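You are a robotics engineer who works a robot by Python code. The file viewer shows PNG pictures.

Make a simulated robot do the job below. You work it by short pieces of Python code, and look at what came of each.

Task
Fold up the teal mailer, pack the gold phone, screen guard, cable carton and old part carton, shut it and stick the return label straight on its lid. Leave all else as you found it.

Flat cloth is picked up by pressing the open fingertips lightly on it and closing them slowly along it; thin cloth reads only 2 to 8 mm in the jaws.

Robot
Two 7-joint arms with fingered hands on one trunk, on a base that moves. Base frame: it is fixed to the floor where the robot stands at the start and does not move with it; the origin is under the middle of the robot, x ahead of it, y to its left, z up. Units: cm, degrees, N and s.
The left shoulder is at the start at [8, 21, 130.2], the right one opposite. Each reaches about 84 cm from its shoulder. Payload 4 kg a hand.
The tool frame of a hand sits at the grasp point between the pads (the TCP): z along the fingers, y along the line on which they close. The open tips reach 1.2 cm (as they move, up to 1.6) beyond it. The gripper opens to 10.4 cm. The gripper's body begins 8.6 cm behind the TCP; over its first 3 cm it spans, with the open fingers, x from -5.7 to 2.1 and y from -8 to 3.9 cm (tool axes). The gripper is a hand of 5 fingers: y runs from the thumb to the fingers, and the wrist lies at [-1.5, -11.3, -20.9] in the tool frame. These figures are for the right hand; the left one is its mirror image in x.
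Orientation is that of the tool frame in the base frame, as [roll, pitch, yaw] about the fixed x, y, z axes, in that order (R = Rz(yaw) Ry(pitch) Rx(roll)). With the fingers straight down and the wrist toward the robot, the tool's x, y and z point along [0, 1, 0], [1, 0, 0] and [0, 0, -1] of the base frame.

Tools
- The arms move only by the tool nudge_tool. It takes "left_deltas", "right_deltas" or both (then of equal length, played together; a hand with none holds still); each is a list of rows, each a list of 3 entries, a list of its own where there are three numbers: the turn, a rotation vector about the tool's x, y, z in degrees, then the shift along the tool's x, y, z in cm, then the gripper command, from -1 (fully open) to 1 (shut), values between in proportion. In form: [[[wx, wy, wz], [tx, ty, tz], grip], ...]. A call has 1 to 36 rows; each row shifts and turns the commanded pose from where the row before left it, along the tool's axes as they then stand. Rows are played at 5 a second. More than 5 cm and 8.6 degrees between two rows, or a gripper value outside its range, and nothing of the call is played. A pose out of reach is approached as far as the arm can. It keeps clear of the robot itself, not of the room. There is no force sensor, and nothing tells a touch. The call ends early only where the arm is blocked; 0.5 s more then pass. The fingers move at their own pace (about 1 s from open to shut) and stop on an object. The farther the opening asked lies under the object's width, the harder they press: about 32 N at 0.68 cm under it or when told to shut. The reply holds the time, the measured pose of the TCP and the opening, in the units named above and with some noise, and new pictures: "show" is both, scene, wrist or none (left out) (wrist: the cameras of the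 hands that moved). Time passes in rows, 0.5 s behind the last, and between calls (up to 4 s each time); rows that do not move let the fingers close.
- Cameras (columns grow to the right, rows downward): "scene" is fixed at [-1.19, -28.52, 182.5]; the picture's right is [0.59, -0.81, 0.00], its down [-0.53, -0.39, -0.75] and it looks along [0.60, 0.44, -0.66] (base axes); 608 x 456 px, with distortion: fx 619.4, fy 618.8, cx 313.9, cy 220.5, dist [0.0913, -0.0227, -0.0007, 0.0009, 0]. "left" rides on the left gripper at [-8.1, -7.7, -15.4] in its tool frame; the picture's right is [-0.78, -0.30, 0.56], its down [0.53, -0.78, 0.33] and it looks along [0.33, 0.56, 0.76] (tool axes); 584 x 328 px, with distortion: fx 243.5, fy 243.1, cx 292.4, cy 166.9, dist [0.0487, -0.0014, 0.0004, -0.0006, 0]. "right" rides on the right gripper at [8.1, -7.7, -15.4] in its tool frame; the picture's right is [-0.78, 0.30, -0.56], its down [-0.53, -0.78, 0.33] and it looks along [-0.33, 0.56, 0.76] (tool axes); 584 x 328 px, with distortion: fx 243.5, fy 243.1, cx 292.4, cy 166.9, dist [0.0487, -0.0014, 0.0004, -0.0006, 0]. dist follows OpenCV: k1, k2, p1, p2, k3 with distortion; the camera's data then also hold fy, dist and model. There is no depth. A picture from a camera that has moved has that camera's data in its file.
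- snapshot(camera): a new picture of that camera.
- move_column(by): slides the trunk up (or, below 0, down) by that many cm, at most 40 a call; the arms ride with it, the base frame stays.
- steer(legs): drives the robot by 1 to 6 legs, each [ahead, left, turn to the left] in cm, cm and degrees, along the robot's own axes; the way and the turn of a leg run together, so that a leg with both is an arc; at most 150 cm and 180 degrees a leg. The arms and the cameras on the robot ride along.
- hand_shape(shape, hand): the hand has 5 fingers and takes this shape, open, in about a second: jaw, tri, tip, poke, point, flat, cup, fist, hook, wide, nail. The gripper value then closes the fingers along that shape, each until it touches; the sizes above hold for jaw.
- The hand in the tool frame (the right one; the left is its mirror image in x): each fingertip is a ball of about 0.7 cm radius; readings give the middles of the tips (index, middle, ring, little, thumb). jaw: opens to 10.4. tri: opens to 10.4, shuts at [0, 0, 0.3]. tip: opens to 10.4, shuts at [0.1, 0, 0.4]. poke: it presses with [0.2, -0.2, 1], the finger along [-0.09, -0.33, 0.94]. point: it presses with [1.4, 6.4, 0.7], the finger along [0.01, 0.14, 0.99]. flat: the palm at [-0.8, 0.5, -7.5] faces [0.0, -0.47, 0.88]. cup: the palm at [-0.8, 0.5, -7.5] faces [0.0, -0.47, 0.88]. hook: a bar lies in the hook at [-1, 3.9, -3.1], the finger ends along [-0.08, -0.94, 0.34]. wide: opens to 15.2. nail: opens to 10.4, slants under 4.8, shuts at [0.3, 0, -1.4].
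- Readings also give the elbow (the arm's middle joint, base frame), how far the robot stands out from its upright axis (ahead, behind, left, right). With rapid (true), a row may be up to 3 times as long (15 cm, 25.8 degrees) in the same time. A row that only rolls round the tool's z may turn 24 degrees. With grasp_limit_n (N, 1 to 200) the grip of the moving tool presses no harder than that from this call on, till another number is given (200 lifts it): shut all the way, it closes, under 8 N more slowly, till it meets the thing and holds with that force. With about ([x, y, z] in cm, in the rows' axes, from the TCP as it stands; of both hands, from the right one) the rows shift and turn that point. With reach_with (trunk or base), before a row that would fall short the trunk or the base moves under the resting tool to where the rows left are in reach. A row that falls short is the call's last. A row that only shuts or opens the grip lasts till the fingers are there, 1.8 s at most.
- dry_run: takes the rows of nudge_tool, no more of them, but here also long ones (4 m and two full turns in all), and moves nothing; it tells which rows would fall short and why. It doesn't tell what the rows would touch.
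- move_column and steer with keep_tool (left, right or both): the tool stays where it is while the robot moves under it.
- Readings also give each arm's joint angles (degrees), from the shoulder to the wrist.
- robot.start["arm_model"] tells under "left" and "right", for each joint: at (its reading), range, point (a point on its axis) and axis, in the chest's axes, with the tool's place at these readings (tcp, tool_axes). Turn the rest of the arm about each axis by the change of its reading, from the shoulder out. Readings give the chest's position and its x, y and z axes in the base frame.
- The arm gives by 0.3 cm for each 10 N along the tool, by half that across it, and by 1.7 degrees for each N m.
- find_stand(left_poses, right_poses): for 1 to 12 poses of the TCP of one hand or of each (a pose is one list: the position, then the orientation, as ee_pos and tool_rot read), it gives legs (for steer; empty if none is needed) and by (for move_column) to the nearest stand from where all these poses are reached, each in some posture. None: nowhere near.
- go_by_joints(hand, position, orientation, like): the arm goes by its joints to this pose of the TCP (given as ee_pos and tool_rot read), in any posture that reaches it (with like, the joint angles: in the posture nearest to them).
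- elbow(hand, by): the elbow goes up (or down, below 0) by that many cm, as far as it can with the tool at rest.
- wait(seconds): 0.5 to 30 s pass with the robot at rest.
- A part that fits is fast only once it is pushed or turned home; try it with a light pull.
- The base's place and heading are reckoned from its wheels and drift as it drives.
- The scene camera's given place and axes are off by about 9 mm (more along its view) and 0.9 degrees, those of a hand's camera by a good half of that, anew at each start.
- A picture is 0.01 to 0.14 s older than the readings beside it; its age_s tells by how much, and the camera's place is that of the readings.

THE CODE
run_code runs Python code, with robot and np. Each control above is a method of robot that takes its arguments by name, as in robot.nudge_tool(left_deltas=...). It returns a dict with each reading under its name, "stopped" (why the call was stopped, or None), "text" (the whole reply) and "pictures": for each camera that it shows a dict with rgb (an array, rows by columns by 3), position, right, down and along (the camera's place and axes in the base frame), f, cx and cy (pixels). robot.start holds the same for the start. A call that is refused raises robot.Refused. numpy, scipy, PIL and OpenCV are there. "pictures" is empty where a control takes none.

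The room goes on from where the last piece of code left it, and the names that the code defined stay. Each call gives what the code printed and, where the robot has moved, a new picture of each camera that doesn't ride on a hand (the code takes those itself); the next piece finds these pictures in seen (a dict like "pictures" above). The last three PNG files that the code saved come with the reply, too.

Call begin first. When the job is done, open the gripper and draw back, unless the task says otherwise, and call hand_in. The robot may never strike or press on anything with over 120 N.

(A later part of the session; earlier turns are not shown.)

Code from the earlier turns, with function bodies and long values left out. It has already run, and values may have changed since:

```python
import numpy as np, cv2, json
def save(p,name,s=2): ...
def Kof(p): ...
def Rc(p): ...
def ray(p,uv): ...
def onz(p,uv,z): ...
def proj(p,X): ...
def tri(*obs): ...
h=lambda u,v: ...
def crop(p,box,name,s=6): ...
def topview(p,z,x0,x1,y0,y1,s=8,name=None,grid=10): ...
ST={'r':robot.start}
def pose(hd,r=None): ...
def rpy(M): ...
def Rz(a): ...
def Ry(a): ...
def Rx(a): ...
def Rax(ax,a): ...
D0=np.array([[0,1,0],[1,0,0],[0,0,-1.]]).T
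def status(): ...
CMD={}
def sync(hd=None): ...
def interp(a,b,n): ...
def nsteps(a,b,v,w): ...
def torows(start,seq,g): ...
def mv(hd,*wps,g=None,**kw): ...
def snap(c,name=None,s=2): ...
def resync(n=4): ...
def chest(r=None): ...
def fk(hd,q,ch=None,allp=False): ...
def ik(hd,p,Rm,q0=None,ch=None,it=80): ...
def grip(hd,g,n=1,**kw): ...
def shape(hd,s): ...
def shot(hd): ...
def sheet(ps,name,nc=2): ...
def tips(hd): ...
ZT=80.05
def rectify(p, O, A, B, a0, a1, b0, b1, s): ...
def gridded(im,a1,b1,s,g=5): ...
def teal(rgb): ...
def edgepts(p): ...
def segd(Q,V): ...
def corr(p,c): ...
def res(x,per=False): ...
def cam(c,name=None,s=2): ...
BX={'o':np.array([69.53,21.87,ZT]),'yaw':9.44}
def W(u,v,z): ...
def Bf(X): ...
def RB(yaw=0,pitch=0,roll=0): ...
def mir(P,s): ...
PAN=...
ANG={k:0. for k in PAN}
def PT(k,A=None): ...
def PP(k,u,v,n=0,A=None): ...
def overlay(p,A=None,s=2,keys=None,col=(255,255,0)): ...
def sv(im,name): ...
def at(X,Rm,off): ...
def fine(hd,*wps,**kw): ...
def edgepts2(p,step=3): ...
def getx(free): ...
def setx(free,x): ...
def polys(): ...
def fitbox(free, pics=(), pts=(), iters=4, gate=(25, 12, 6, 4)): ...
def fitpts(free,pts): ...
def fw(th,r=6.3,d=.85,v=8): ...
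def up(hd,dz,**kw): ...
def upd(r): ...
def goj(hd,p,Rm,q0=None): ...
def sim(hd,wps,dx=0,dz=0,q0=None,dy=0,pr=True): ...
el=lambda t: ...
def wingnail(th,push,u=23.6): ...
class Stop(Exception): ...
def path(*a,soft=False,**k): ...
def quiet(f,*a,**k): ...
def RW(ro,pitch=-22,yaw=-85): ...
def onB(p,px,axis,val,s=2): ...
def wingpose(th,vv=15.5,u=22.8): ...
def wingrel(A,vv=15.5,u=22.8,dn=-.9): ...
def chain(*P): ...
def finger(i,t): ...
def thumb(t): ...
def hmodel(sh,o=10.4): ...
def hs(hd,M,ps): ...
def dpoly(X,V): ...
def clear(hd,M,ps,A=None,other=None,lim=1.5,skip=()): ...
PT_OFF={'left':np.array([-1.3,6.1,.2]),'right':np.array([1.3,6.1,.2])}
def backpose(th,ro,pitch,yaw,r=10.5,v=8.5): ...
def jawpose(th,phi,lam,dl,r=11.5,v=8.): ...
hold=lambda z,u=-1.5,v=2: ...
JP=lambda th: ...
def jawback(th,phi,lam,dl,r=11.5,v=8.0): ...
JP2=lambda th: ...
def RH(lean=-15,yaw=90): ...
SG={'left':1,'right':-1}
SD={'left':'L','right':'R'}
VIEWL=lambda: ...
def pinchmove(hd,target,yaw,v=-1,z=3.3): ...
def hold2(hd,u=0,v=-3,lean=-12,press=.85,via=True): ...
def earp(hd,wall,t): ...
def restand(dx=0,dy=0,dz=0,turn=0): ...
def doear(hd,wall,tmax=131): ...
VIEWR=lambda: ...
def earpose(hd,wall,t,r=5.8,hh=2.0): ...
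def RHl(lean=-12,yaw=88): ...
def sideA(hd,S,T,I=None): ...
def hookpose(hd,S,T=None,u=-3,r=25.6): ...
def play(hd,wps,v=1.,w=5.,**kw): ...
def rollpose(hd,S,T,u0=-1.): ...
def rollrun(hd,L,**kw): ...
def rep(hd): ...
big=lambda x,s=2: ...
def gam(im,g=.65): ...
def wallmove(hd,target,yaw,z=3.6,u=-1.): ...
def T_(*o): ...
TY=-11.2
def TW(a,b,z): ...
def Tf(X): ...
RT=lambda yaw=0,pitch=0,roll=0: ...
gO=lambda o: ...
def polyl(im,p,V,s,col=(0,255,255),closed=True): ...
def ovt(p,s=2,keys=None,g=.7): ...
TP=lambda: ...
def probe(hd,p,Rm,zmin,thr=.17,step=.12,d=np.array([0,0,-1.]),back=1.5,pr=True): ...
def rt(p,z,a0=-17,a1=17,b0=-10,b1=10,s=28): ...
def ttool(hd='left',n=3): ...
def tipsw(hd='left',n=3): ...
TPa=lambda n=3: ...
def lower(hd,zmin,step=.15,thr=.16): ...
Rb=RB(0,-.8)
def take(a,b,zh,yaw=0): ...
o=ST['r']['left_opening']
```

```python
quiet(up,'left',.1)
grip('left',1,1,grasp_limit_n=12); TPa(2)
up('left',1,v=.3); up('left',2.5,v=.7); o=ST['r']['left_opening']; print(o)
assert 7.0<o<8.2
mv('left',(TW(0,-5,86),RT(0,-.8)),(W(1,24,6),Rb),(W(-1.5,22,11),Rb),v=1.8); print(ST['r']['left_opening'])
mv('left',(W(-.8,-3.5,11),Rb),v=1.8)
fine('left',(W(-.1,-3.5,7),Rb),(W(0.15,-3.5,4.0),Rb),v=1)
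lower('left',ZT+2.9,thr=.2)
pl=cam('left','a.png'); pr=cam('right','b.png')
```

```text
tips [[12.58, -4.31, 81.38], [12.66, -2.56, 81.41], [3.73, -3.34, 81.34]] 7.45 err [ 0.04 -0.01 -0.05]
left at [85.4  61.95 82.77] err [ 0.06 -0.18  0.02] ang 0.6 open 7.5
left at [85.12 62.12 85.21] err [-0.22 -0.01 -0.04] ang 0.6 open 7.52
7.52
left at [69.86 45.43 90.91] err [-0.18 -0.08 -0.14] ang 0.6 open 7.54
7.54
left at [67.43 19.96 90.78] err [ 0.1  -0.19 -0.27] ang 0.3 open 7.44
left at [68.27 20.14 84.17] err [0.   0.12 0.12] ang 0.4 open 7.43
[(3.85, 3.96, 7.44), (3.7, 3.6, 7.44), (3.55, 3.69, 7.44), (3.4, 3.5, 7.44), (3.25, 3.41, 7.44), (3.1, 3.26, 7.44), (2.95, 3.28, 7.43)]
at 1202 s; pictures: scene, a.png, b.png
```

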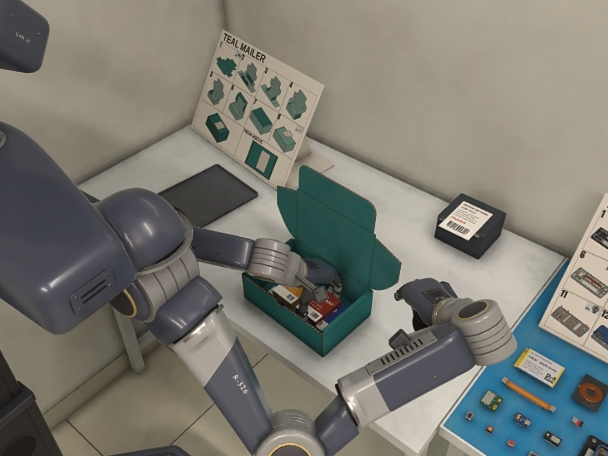

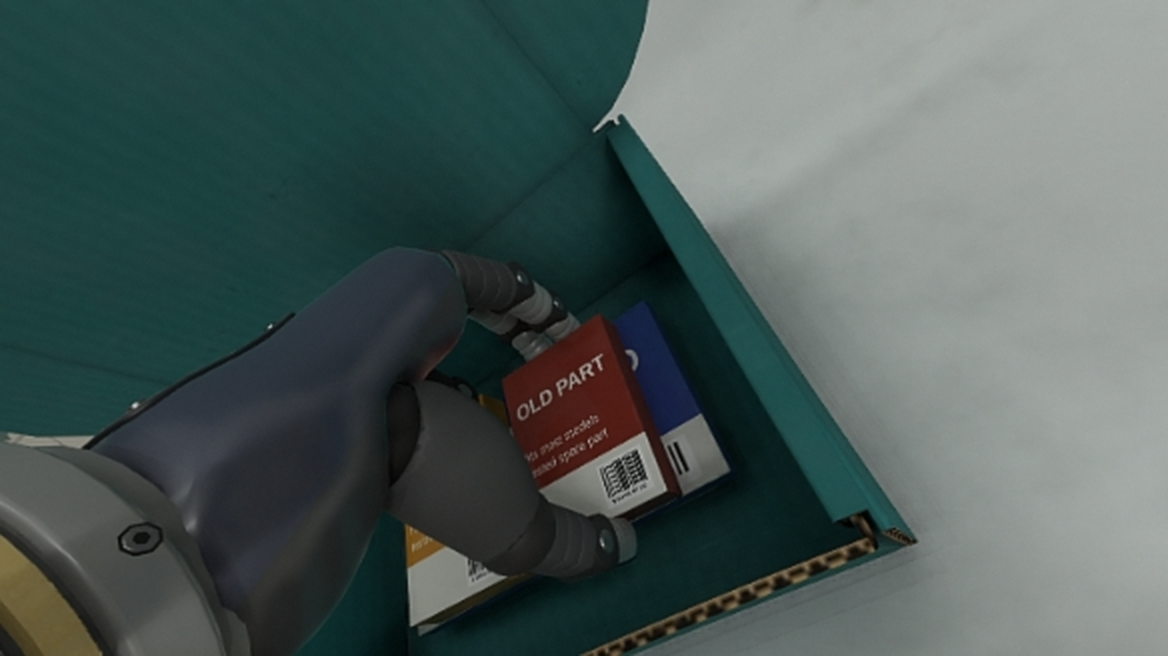

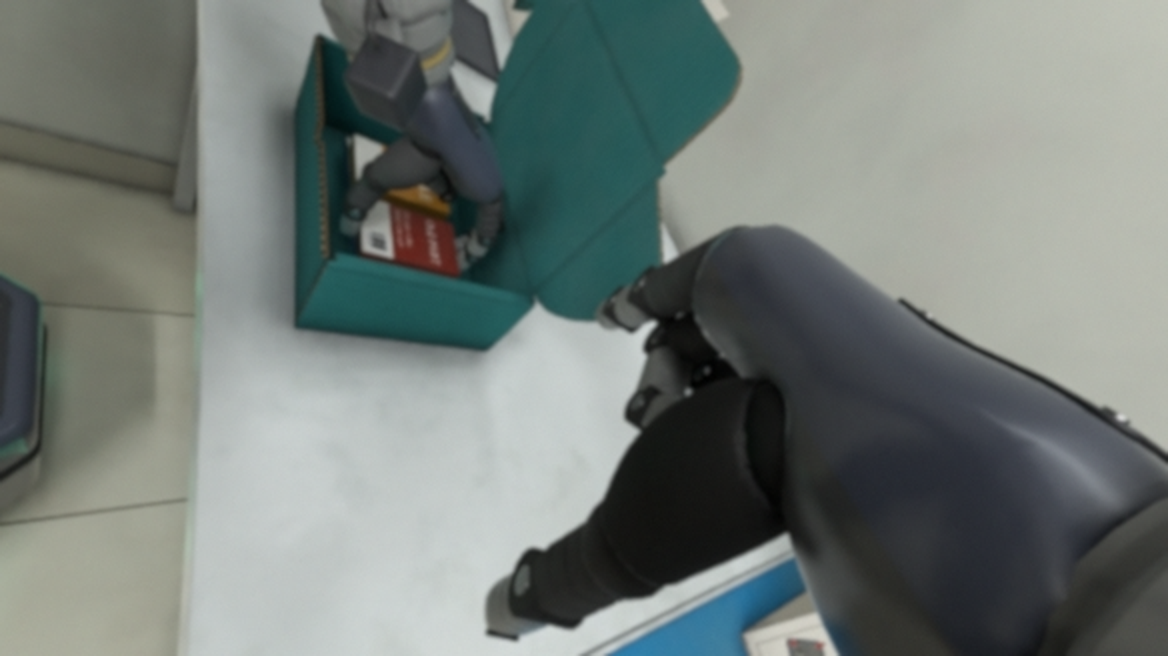

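```python
quiet(up,'left',.25)
grip('left',gO(8.8),4); print(ST['r']['left_opening'])
mv('left',(W(0,-3.5,6.5),RB()),v=.6); mv('left',(W(-1,-3.5,11.5),RB()),v=1.5)
mv('left',(W(-1.5,2,13),RB(-25)),v=2); resync(1)
pa=cam('left'); sv(gam(big(pa),.6),'a.png')
mv('left',(W(-3,-4,13),RB(25)),v=2); resync(1)
pb=cam('left'); sv(gam(big(pb),.6),'b.png')
status()
```

```text
8.68
left at [68.04 20.11 86.9 ] err [-0.08  0.07  0.35] ang 0.2 open 8.68
left at [67.09 20.22 91.77] err [-0.04  0.04  0.22] ang 0.1 open 8.68
left at [67.41 25.72 93.15] err [0.04 0.03 0.1 ] ang 0.4 open 8.68
left at [65.   19.99 93.06] err [-0.08  0.04  0.01] ang 0.4 open 8.68
left [65.0, 19.99, 93.05] [-179.7, -0.3, 107.0] tri open 8.68 q [-46.6, 54.7, -36.5, 55.1, -7.9, -101.6, 85.4] elb [47.49, 46.8, 106.26]
right [62.06, -3.01, 99.9] [165.1, 0.2, 142.5] tip open 9.49 q [89.5, 53.2, -52.6, 76.8, 95.2, -99.4, -72.6] elb [29.24, -2.27, 105.75]
base [22.32, 42.31, -0.0] chest [22.82, 41.77, 124.9] t 1215.6
at 1216 s; pictures: scene, a.png, b.png
```

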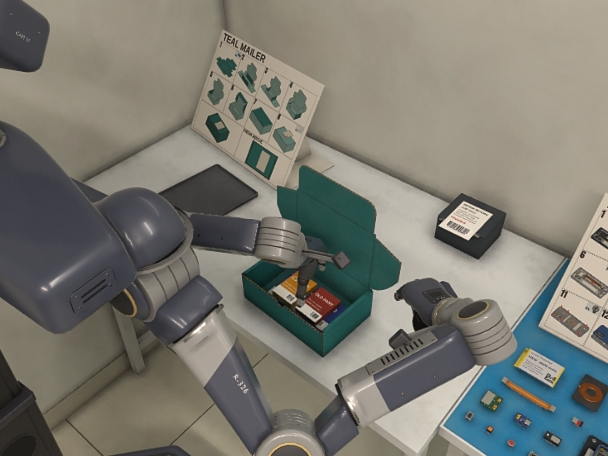

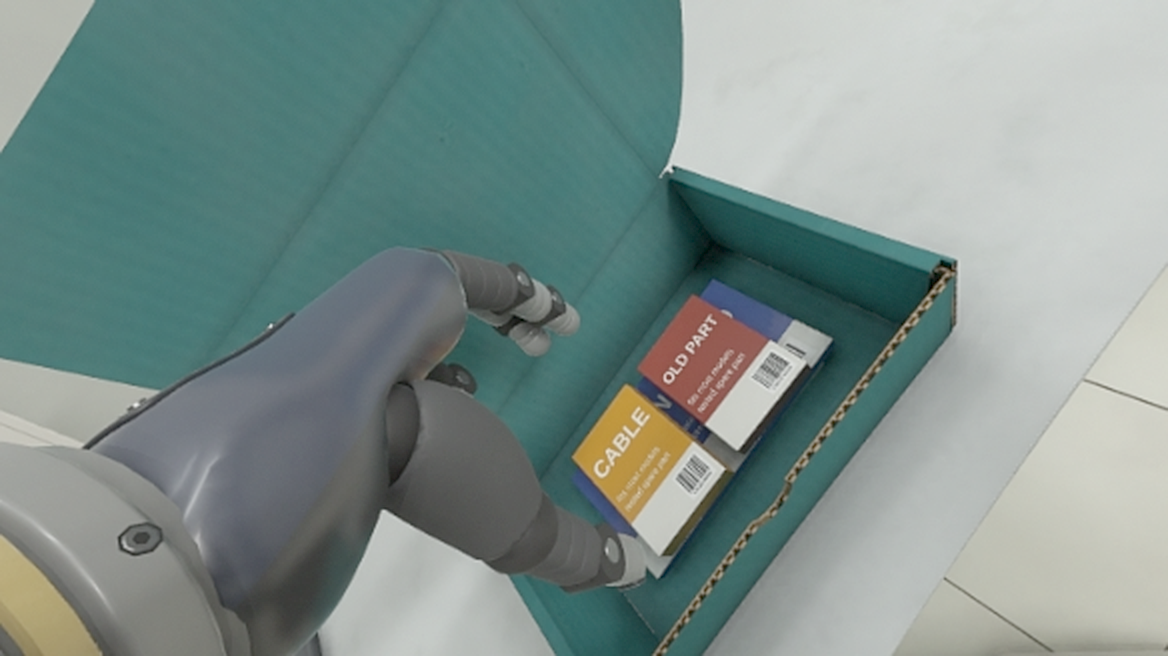

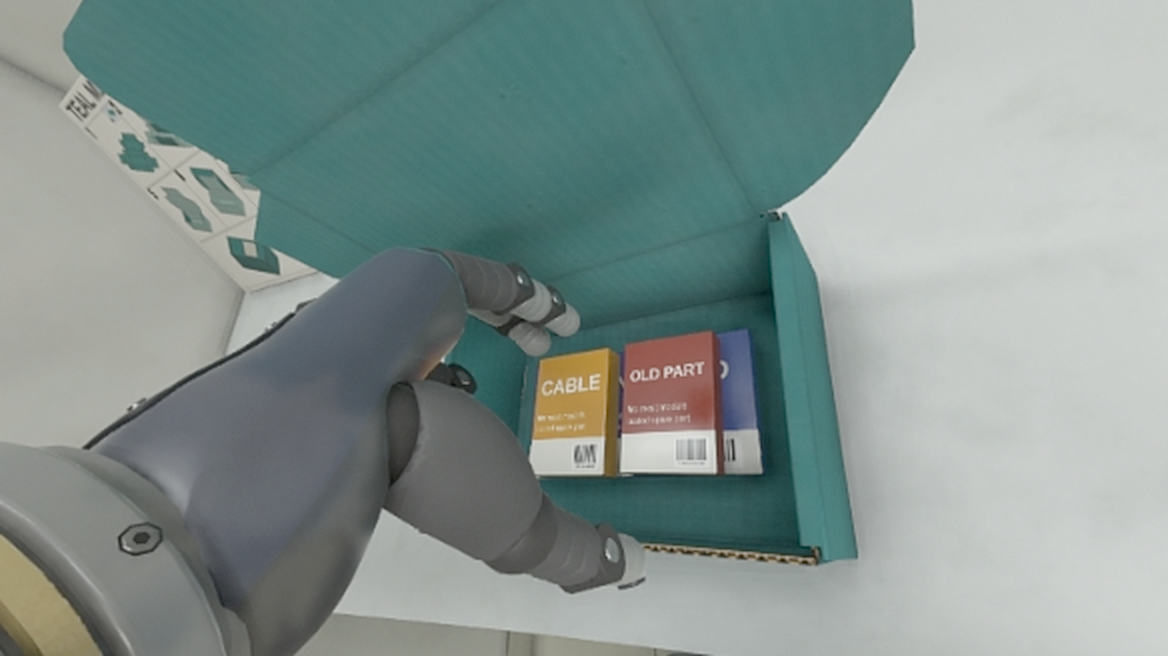

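```python
mv('left',(W(-3,4,14),RB(0)),(W(-3,24,15),RB(0)),(TW(2,-6,97),Rz(TY-12)@Ry(-22)@Rx(-12)@D0),v=3); resync(1); status()
pB=cam('left'); save(pB,'a.png',3)
```

```text
left at [78.45 60.93 97.11] err [-0.35  0.2   0.11] ang 0.5 open 8.68
left [78.45, 60.92, 97.08] [157.3, 11.3, 62.6] tri open 8.68 q [35.5, 22.4, -23.2, 95.9, 49.4, -69.8, -28.2] elb [38.27, 69.64, 96.21]
right [62.06, -2.99, 99.91] [165.1, 0.2, 142.5] tip open 9.49 q [89.4, 53.3, -52.6, 76.5, 95.3, -99.4, -72.8] elb [29.35, -2.36, 105.87]
base [22.32, 42.31, -0.0] chest [22.87, 42.0, 124.91] t 1223.0
at 1223 s; pictures: scene, a.png
```

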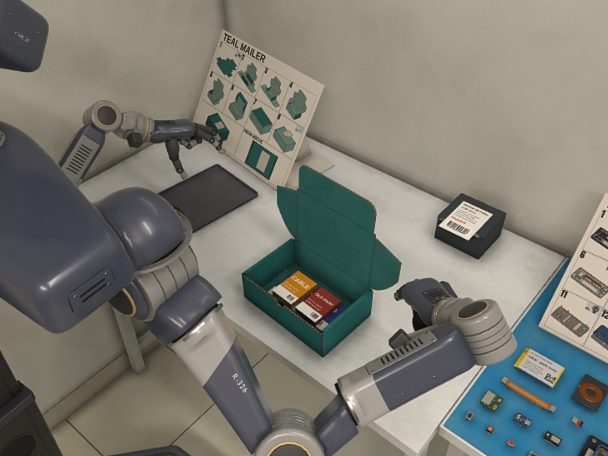

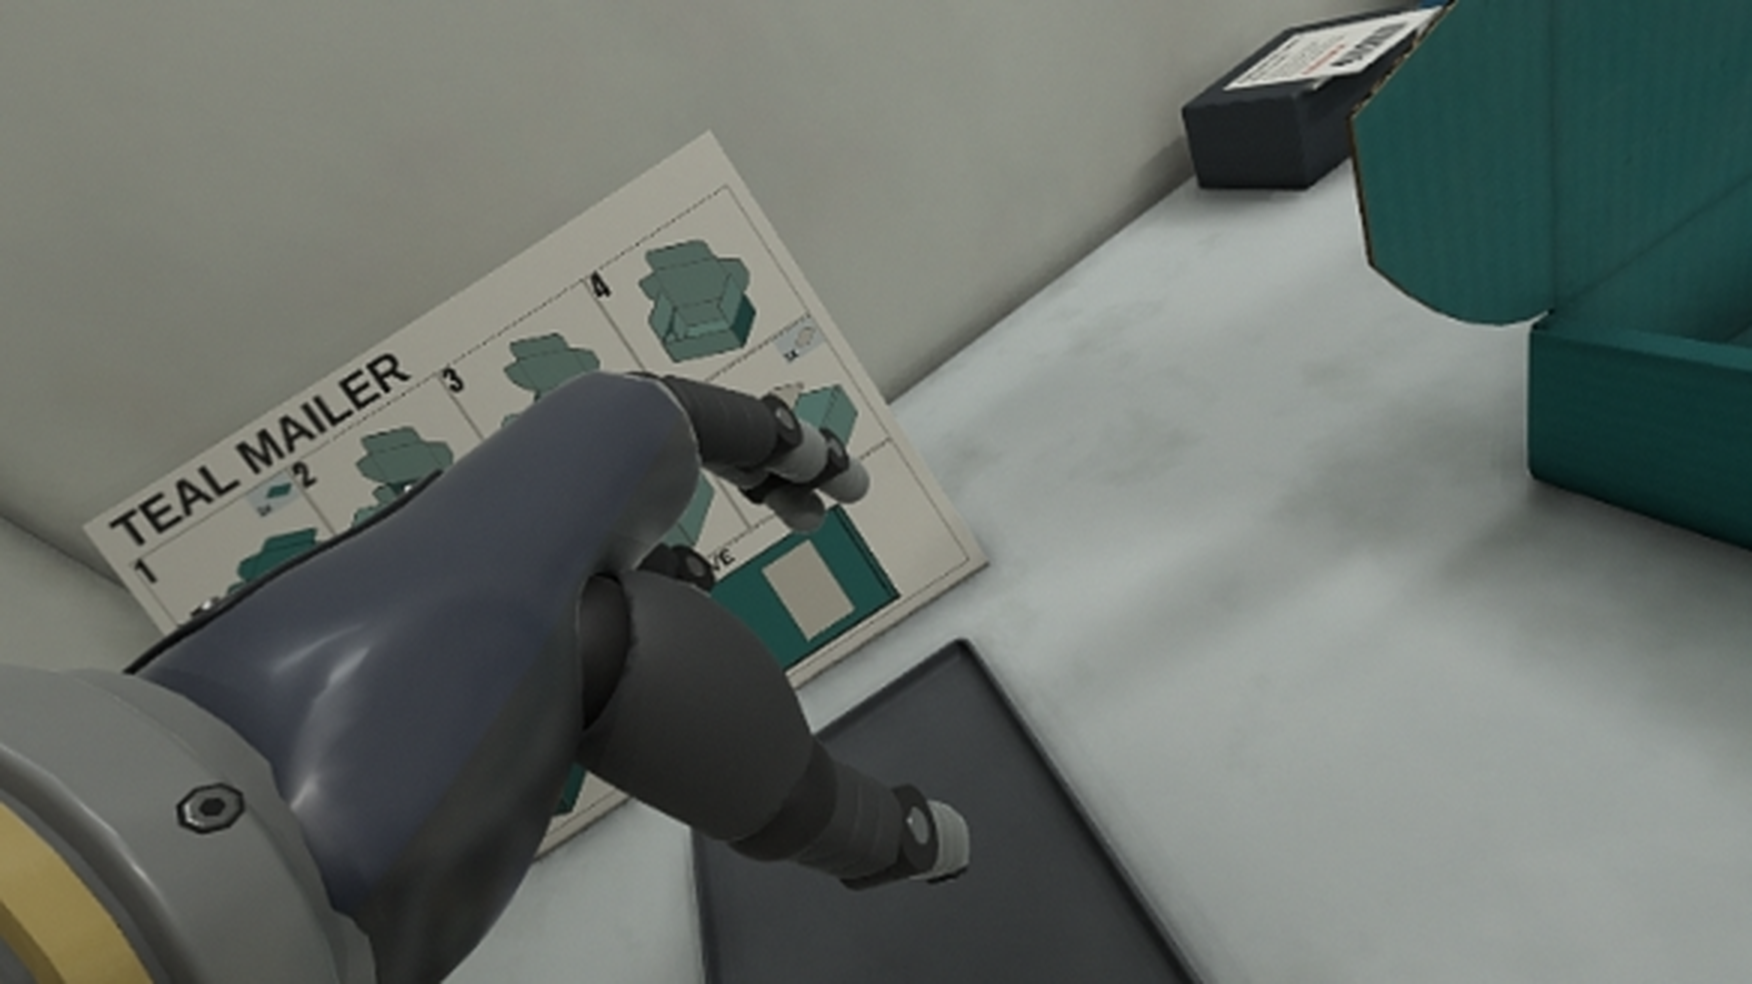

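```python
mv('left',(TW(10,2,95),Rz(TY+18)@Ry(-15)@Rx(0)@D0),v=2); resync(1); status()
pB=cam('left'); sv(gam(big(pB,3),.8),'a.png')
```

```text
left at [88.37 66.88 95.02] err [ 0.17 -0.14  0.02] ang 0.2 open 8.68
left [88.37, 66.88, 95.01] [164.9, 0.0, 96.9] tri open 8.68 q [21.8, 35.0, -25.7, 80.8, 4.4, -61.4, 13.2] elb [45.07, 69.73, 99.26]
right [62.05, -3.0, 99.91] [165.1, 0.2, 142.5] tip open 9.49 q [89.5, 53.3, -52.6, 76.6, 95.3, -99.5, -72.8] elb [29.35, -2.36, 105.87]
base [22.32, 42.31, -0.0] chest [22.9, 42.0, 124.92] t 1227.6
at 1228 s; pictures: scene, a.png
```

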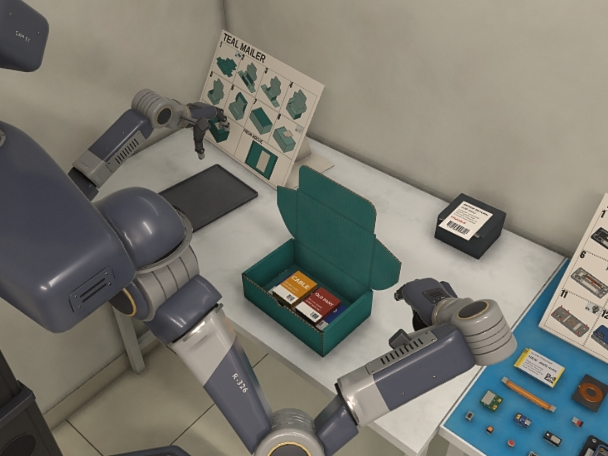

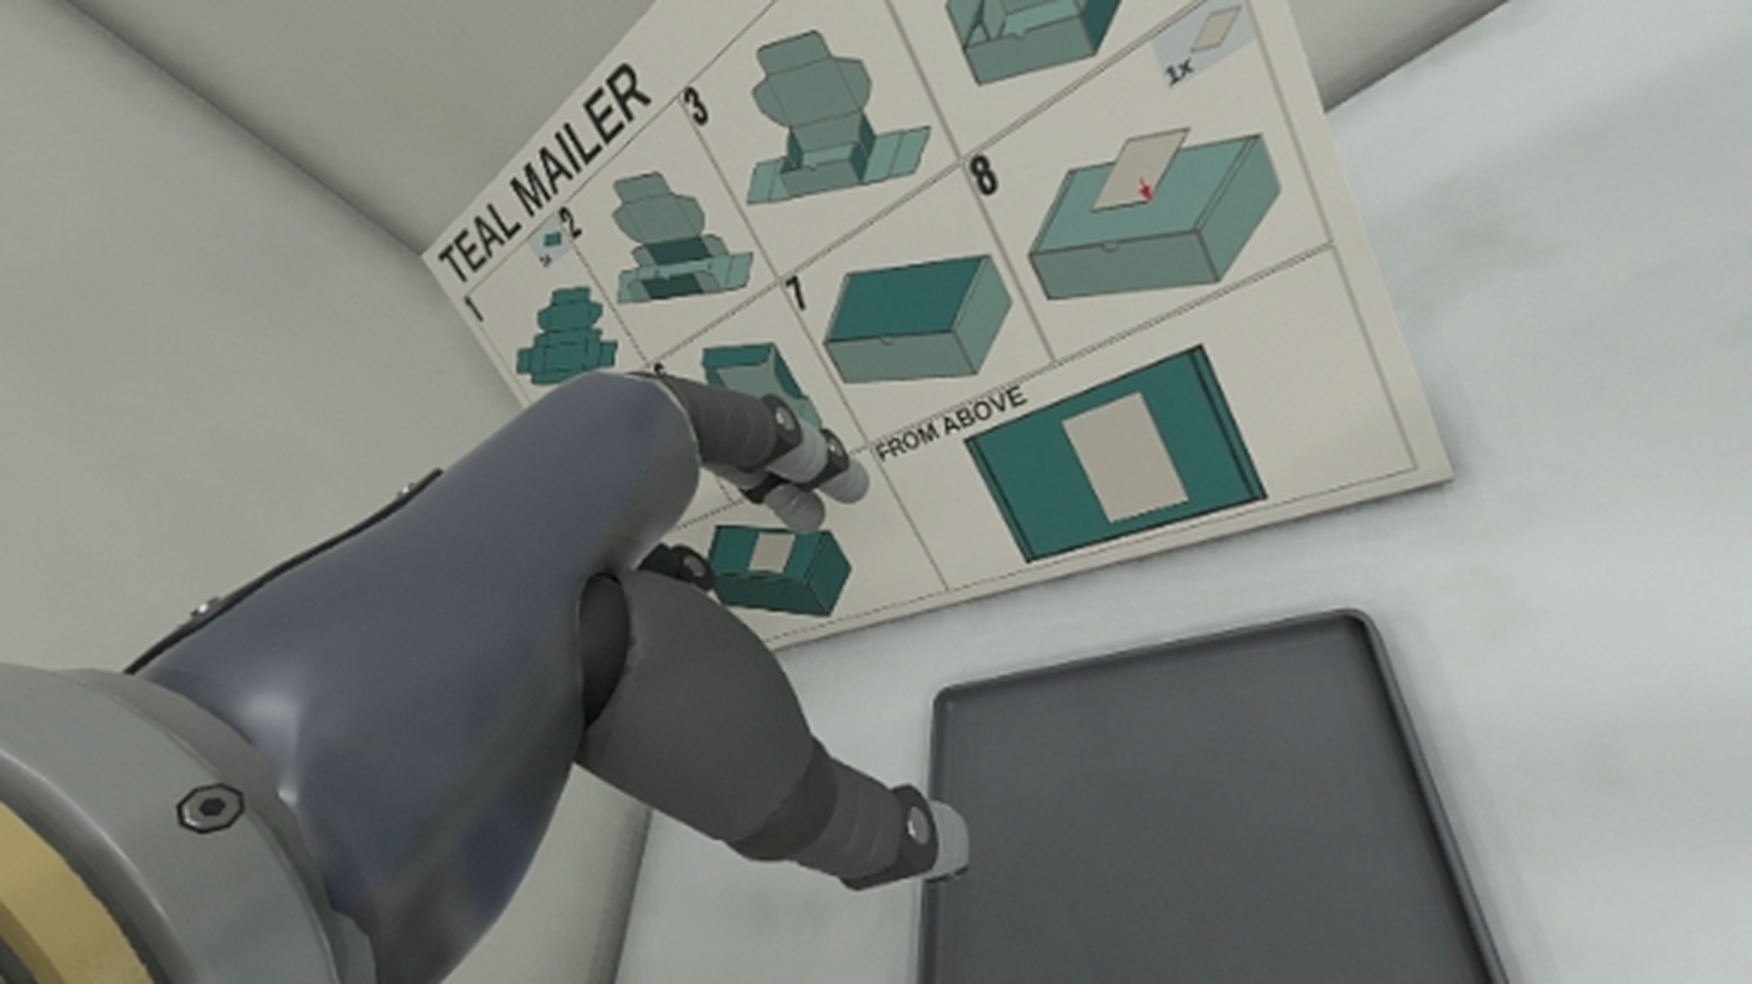

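```python
mv('left',(TW(-4,-8,99),RT(-15,-10)),v=3)
for k in ('lid','tuck','WL','B','F'): print(k,np.round(PAN[k][3],2).tolist())
print(PT_OFF,SG,SD)
def tuckpose(th,be,pit,d=5.2,v=0):
    A={**ANG,'tuck':th,'lid':ANG['lid']-be}
    return at(PP('tuck',29.4+d,v,0,A),RB(0,pit),[0,0,.35])
print([np.round(Bf(tuckpose(*a)[0]),1) for a in ((0,0,0),(50,10,-45),(100,20,-60))])
for dx,dy in ((-9,-11),(-12,-11)):
    print(dx,dy); sim('right',[tuckpose(*a) for a in ((0,0,0),(50,10,-45),(100,20,-60))],dx=dx,dy=dy)
```

```text
left at [72.29 60.11 99.06] err [-0.23  0.18  0.06] ang 0.5 open 8.68
lid [[14.75, 10.4], [29.4, 10.4], [29.4, -10.4], [14.75, -10.4]]
tuck [[29.4, 9.95], [34.05, 9.95], [35.5, 9.35], [36.1, 8.1], [36.1, -8.1], [35.5, -9.35], [34.05, -9.95], [29.4, -9.95]]
WL [[15.0, 10.4], [16.04, 13.02], [17.9, 14.89], [21.14, 16.96], [26.29, 16.94], [28.61, 10.4]]
B [[7.35, 11.1], [14.75, 11.1], [14.75, -11.1], [7.35, -11.1]]
F [[-7.35, 11.1], [-14.7, 11.1], [-14.7, 1.0], [-13.7, 0.0], [-14.7, -1.0], [-14.7, -11.1], [-7.35, -11.1]]
{'left': array([-1.3,  6.1,  0.2]), 'right': array([1.3, 6.1, 0.2])} {'left': 1, 'right': -1} {'left': 'L', 'right': 'R'}
[array([ 8.7, -0. , 27.7]), array([ 7.6,  0. , 26.2]), array([ 8.1,  0. , 22.4])]
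-9 -11
[-13.  58.  -3.  72. -11. -96.  19.] 0.0 [ 45.  16. 108.]
[-13.  22. -13.  97. -42. -51.  41.] 0.0 [31. 12. 97.]
[-14.  14. -12.  87. -83. -34.  81.] 0.0 [27. 11. 95.]
-12 -11
[-13.  62.  -3.  63. -10. -91.  19.] 0.0 [ 44.  16. 109.]
[-13.  27. -12.  91. -41. -48.  42.] 0.0 [30. 12. 97.]
[-14.  19. -11.  81. -84. -32.  83.] 0.0 [26. 12. 96.]
at 1232 s; pictures: scene
```

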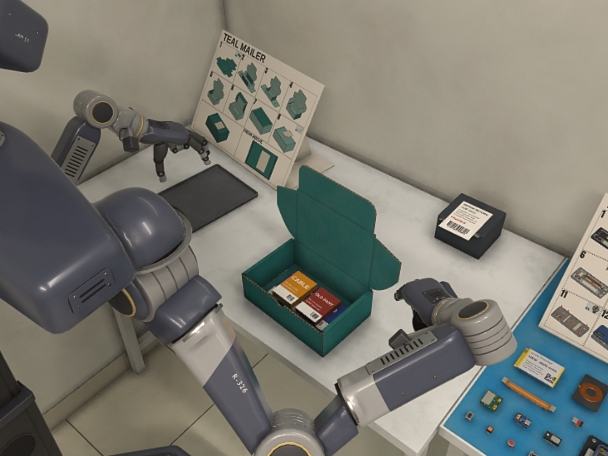

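```python
r=upd(robot.steer(legs=[[-10,-12,0]])); resync(2); status()
shape('right','tri'); shape('left','point')
path(L=[(W(-2,27,20),RB(-60,-15))],R=[(W(-2,-27,20),RB(60,-15))]); resync(2); status()
pl=cam('left'); pr=cam('right')
fitbox(['x','y','yaw','WL','WR','lid','tuck'],[pl,pr])
sv(overlay(pl),'a.png'); sv(overlay(pr),'b.png')
```

```text
left [62.27, 47.54, 99.25] [170.2, -0.4, 63.8] tri open 8.68 q [33.9, 20.2, -27.3, 116.7, 30.9, -88.9, -18.7] elb [27.22, 56.22, 95.9]
right [51.96, -15.64, 99.98] [165.1, 0.0, 142.7] tip open 9.49 q [92.6, 52.2, -52.2, 79.5, 96.0, -101.1, -72.9] elb [18.06, -14.51, 105.26]
base [12.26, 29.37, 0.1] chest [14.9, 29.36, 124.98] t 1236.8
left at [70.12 50.59 99.98] err [-0.09  0.05 -0.07] ang 0.2 open 9.6
right at [62.99 -2.98 99.87] err [-0.01  0.   -0.18] ang 0.3 open 9.78
left [70.13, 50.59, 99.99] [164.8, -0.1, 22.3] point open 9.6 q [33.4, 46.5, -21.9, 73.2, 68.7, -96.2, -62.7] elb [37.01, 62.49, 102.82]
right [63.0, -2.98, 99.87] [164.9, 0.1, 142.2] tri open 9.78 q [74.2, 49.6, -55.3, 87.0, 87.9, -84.1, -55.7] elb [24.82, -13.34, 104.23]
base [12.26, 29.37, 0.1] chest [14.94, 29.54, 125.11] t 1243.3
{'x': 68.32, 'y': 23.19, 'yaw': -7.31, 'WL': -2.94, 'WR': 6.35, 'lid': 2.37, 'tuck': 1.38} n [138, 166] med 0.44 pts []
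at 1244 s; pictures: scene, a.png, b.png
```

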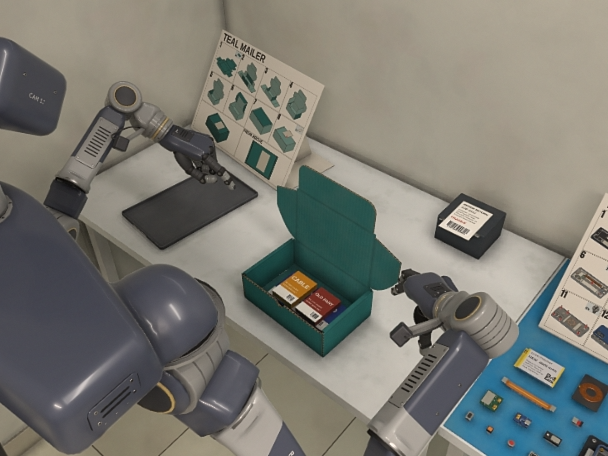

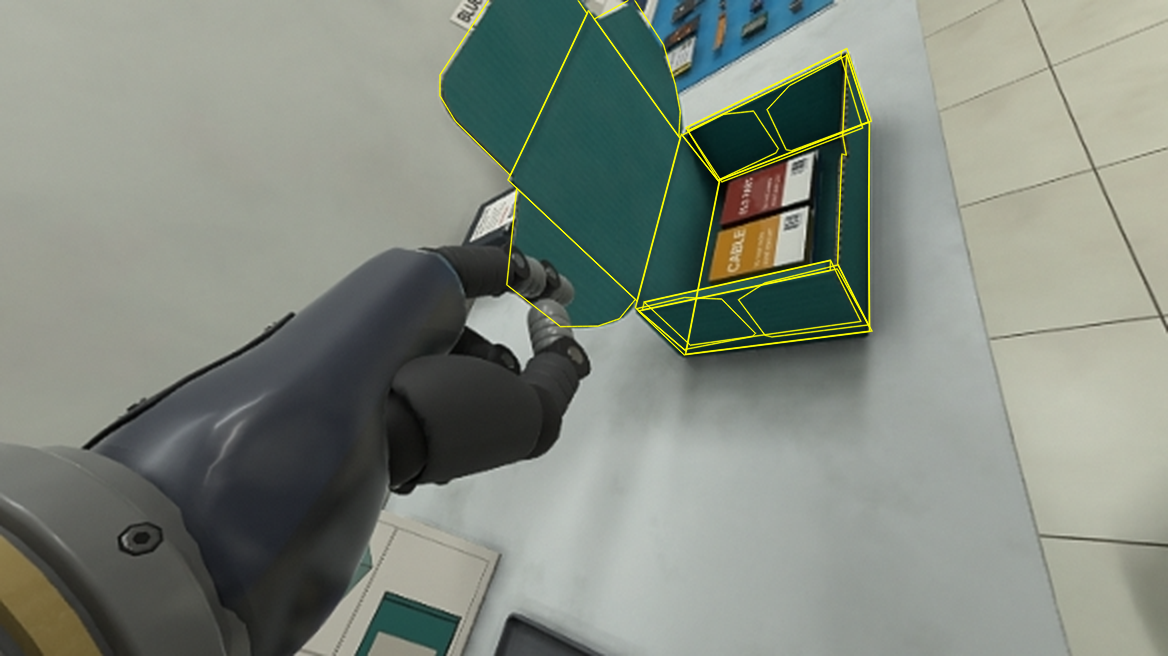

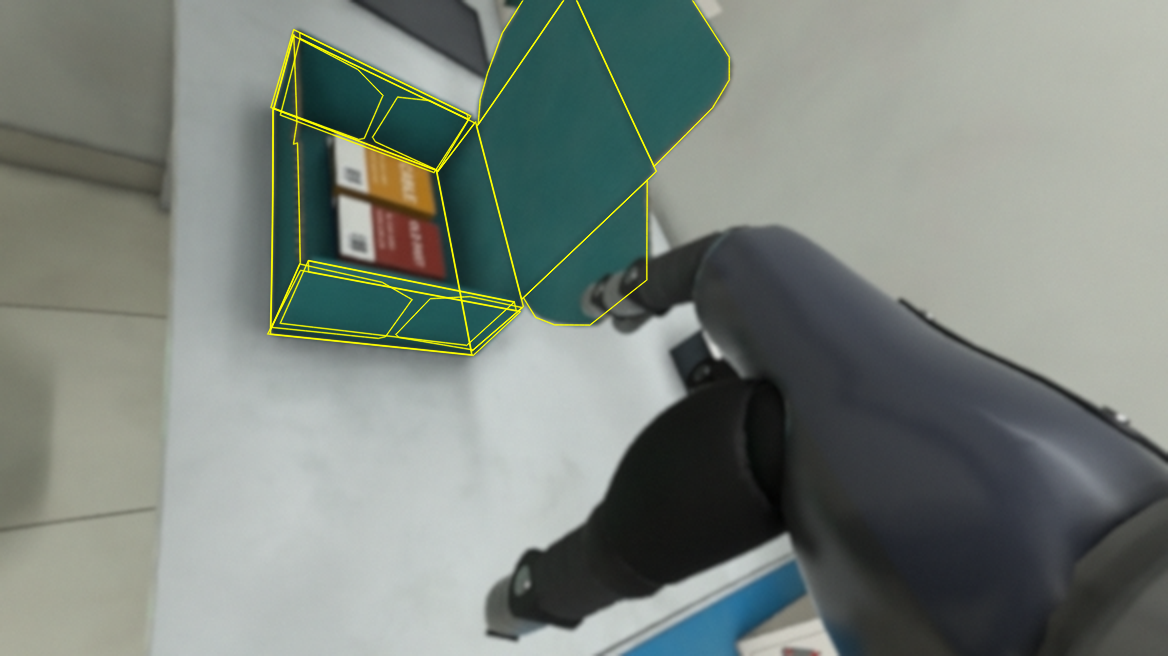

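```python
p0,R0=tuckpose(ANG['tuck'],0,-3)
way=[(W(-2,-22,33),RB(35,-15)),(p0+[0,0,6],R0)]
print(mv('right',*way,(p0,R0),tuckpose(50,10,-45),tuckpose(100,20,-60),dry=True))
mv('right',*way,g=gO(4.5))
fine('right',(p0,R0),v=1.5); status()
mv('left',(W(2,27,25),RB(-65,-20)))
pl=cam('left'); pr=cam('right'); sv(overlay(pl),'a.png'); sv(overlay(pr),'b.png')
print(np.round(Bf(tips('right')),2))
```

```text
every row is in reach
right fingertips at the last pose, as now bent (base frame): [[79.7, 22.7, 107.1], [79.6, 21.1, 107.4], [71.0, 20.4, 104.6], [70.3, 19.4, 104.9], [73.6, 22.6, 97.2]]
right at [ 77.01  22.35 113.8 ] err [0.06 0.27 0.04] ang 0.5 open 4.44
right at [ 76.84  22.13 107.66] err [-0.11  0.05 -0.1 ] ang 0.4 open 4.44
left [70.11, 50.7, 99.75] [164.8, 0.0, 22.4] point open 9.6 q [33.5, 46.5, -21.9, 73.6, 68.8, -96.4, -62.4] elb [37.14, 62.27, 102.76]
right [76.84, 22.13, 107.66] [177.3, 0.0, 83.0] tri open 4.44 q [18.3, 79.3, -67.4, 79.4, 38.6, -88.6, 57.5] elb [47.77, -2.27, 118.57]
base [12.26, 29.37, 0.1] chest [15.09, 29.52, 124.93] t 1251.6
left at [ 73.67  49.67 104.95] err [-0.07 -0.05 -0.1 ] ang 0.1 open 9.6
[[11.52  0.98 27.31]
 [11.63 -0.81 27.31]
 [ 7.61 -2.48 33.01]
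 [ 7.43 -3.6  33.78]
 [ 5.62  0.11 27.19]]
at 1253 s; pictures: scene, a.png, b.png
```

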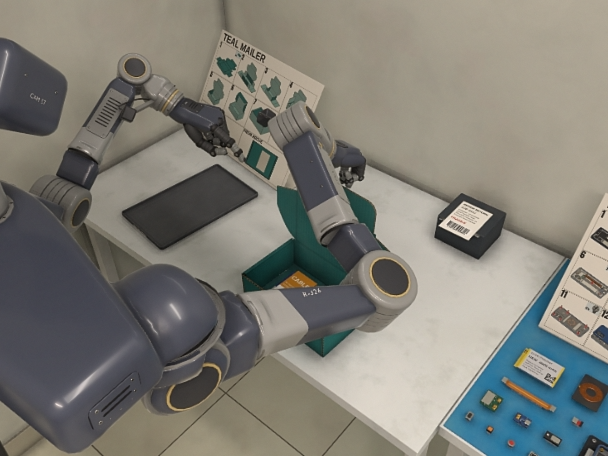

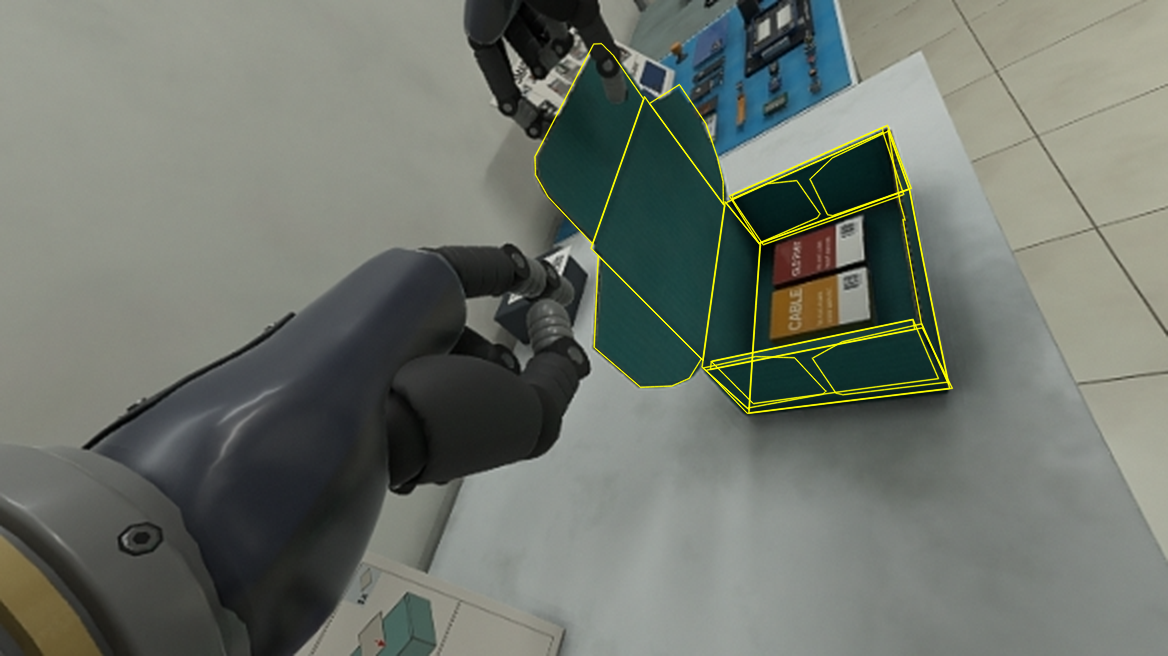

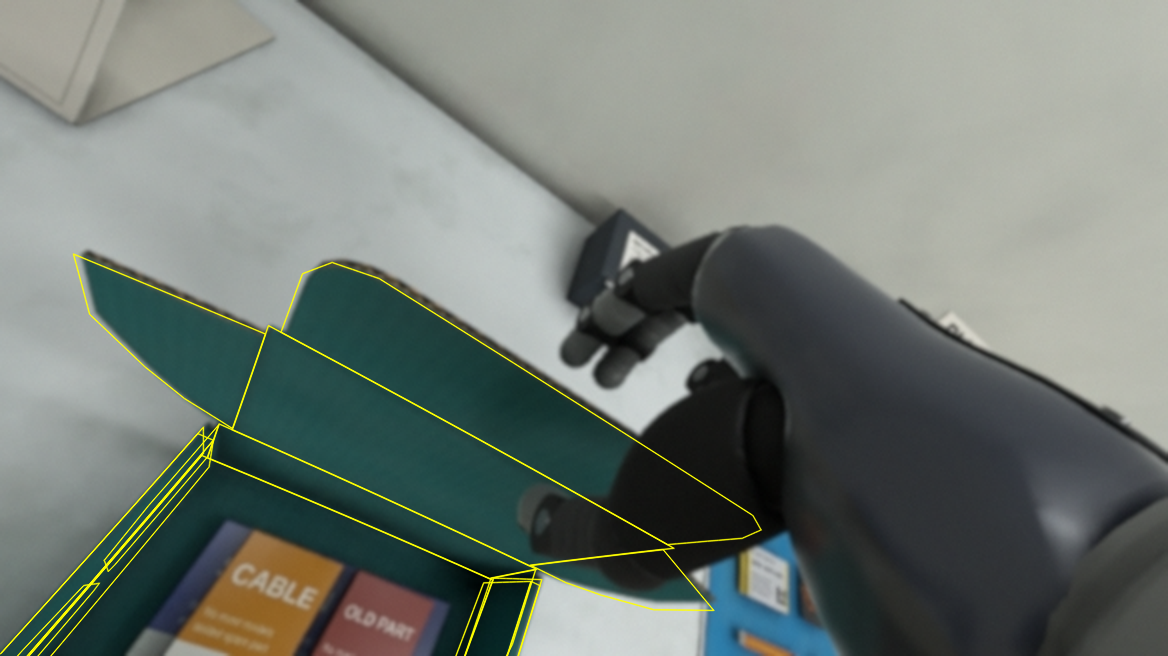

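```python
grip('right',1,1,grasp_limit_n=14); print(ST['r']['right_opening'],np.round(Bf(tipsw('right',2))[[0,1,4]],2))
steps=[(8,1,-12),(18,3,-22),(30,6,-31),(42,9,-39),(55,12,-45)]
mv('right',*[tuckpose(*a) for a in steps],v=.5,w=3); print(ST['r']['right_opening'])
A={**ANG,'tuck':55,'lid':ANG['lid']-12}
pl=cam('left'); pr=cam('right'); sv(overlay(pl,A),'a.png'); sv(overlay(pr,A),'b.png')
```

```text
0.02 [[ 8.89  0.74 27.14]
 [ 9.06 -1.02 27.25]
 [ 7.68 -0.11 27.15]]
right at [ 75.87  22.06 106.59] err [-0.41 -0.11  0.63] ang 0.6 open 0.02
0.02
at 1260 s; pictures: scene, a.png, b.png
```

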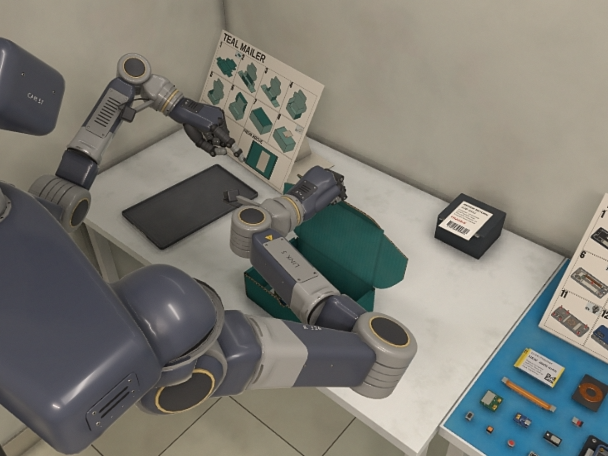

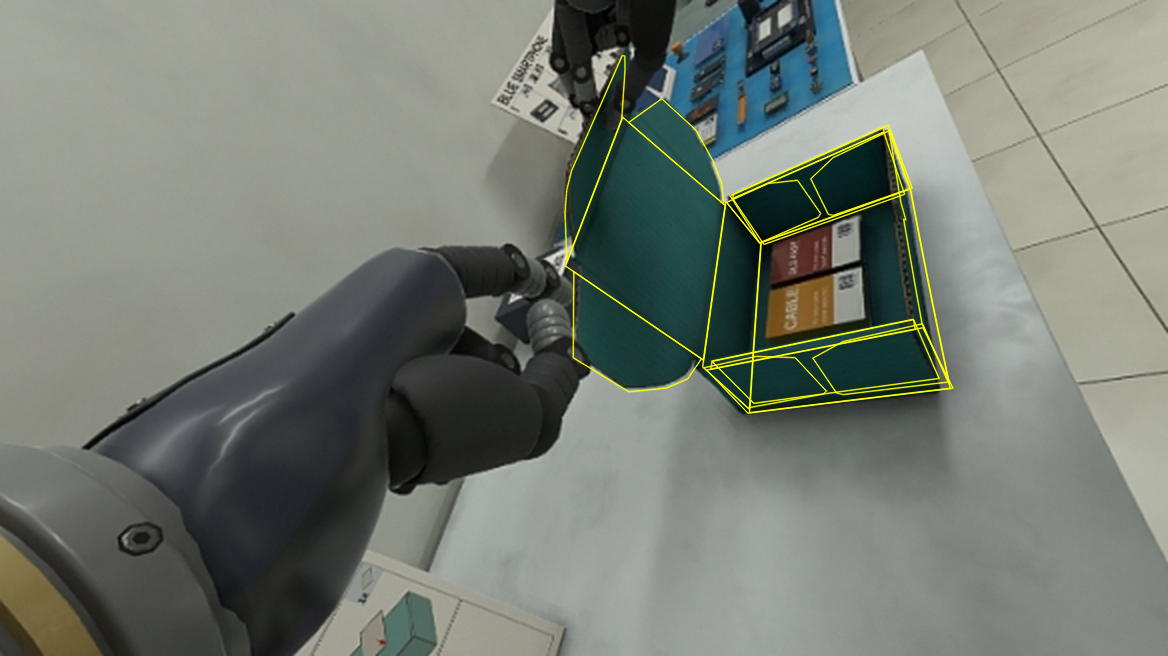

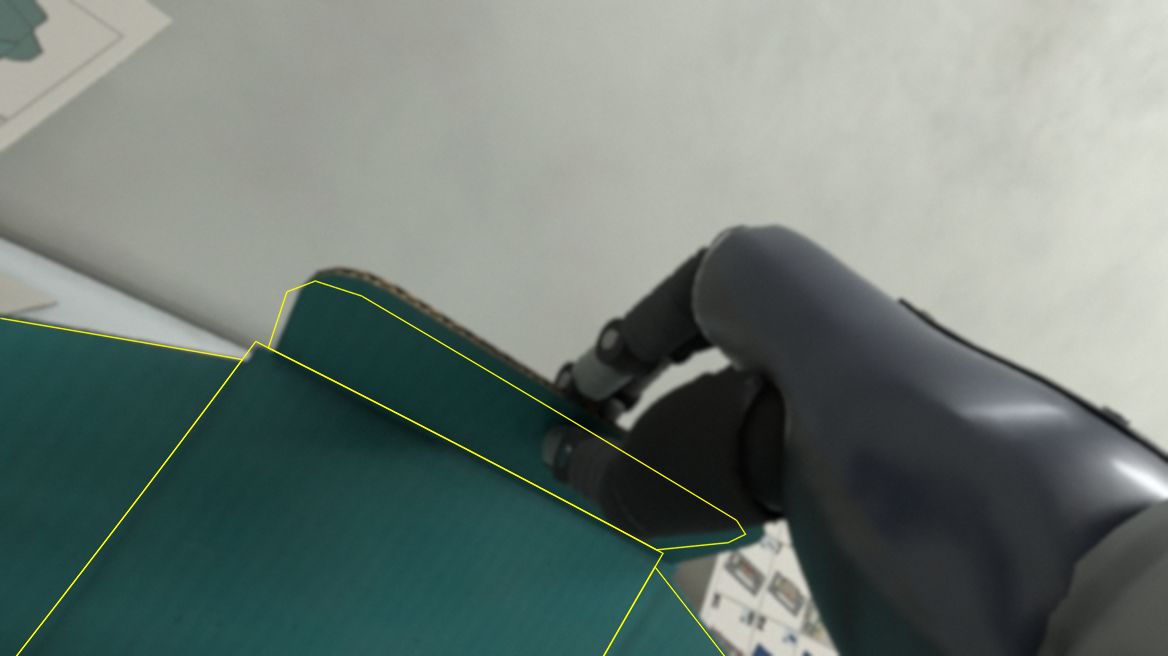

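```python
ANG0=dict(ANG); BX0={'o':BX['o'].copy(),'yaw':BX['yaw']}
ANG.update(A)
fitbox(['x','y','yaw','WL','WR','lid','tuck'],[pl,pr])
sv(gam(overlay(pl,s=3),.7)[0:750,700:1600],'a.png'); sv(gam(big(pl,3),.6)[0:750,700:1600],'b.png')
resync(2); print(CMD['right'][0], np.round(Bf(tipsw('right',2))[[0,1,4]],2))
```

```text
{'x': 68.77, 'y': 23.1, 'yaw': -8.75, 'WL': -5.06, 'WR': 0.85, 'lid': -4.55, 'tuck': 43.85} n [80, 113] med 0.41 pts []
[ 75.87  22.06 106.58] [[ 7.71  0.93 26.42]
 [ 7.8  -0.89 26.64]
 [ 6.79  0.03 25.83]]
at 1262 s; pictures: scene, a.png, b.png
```

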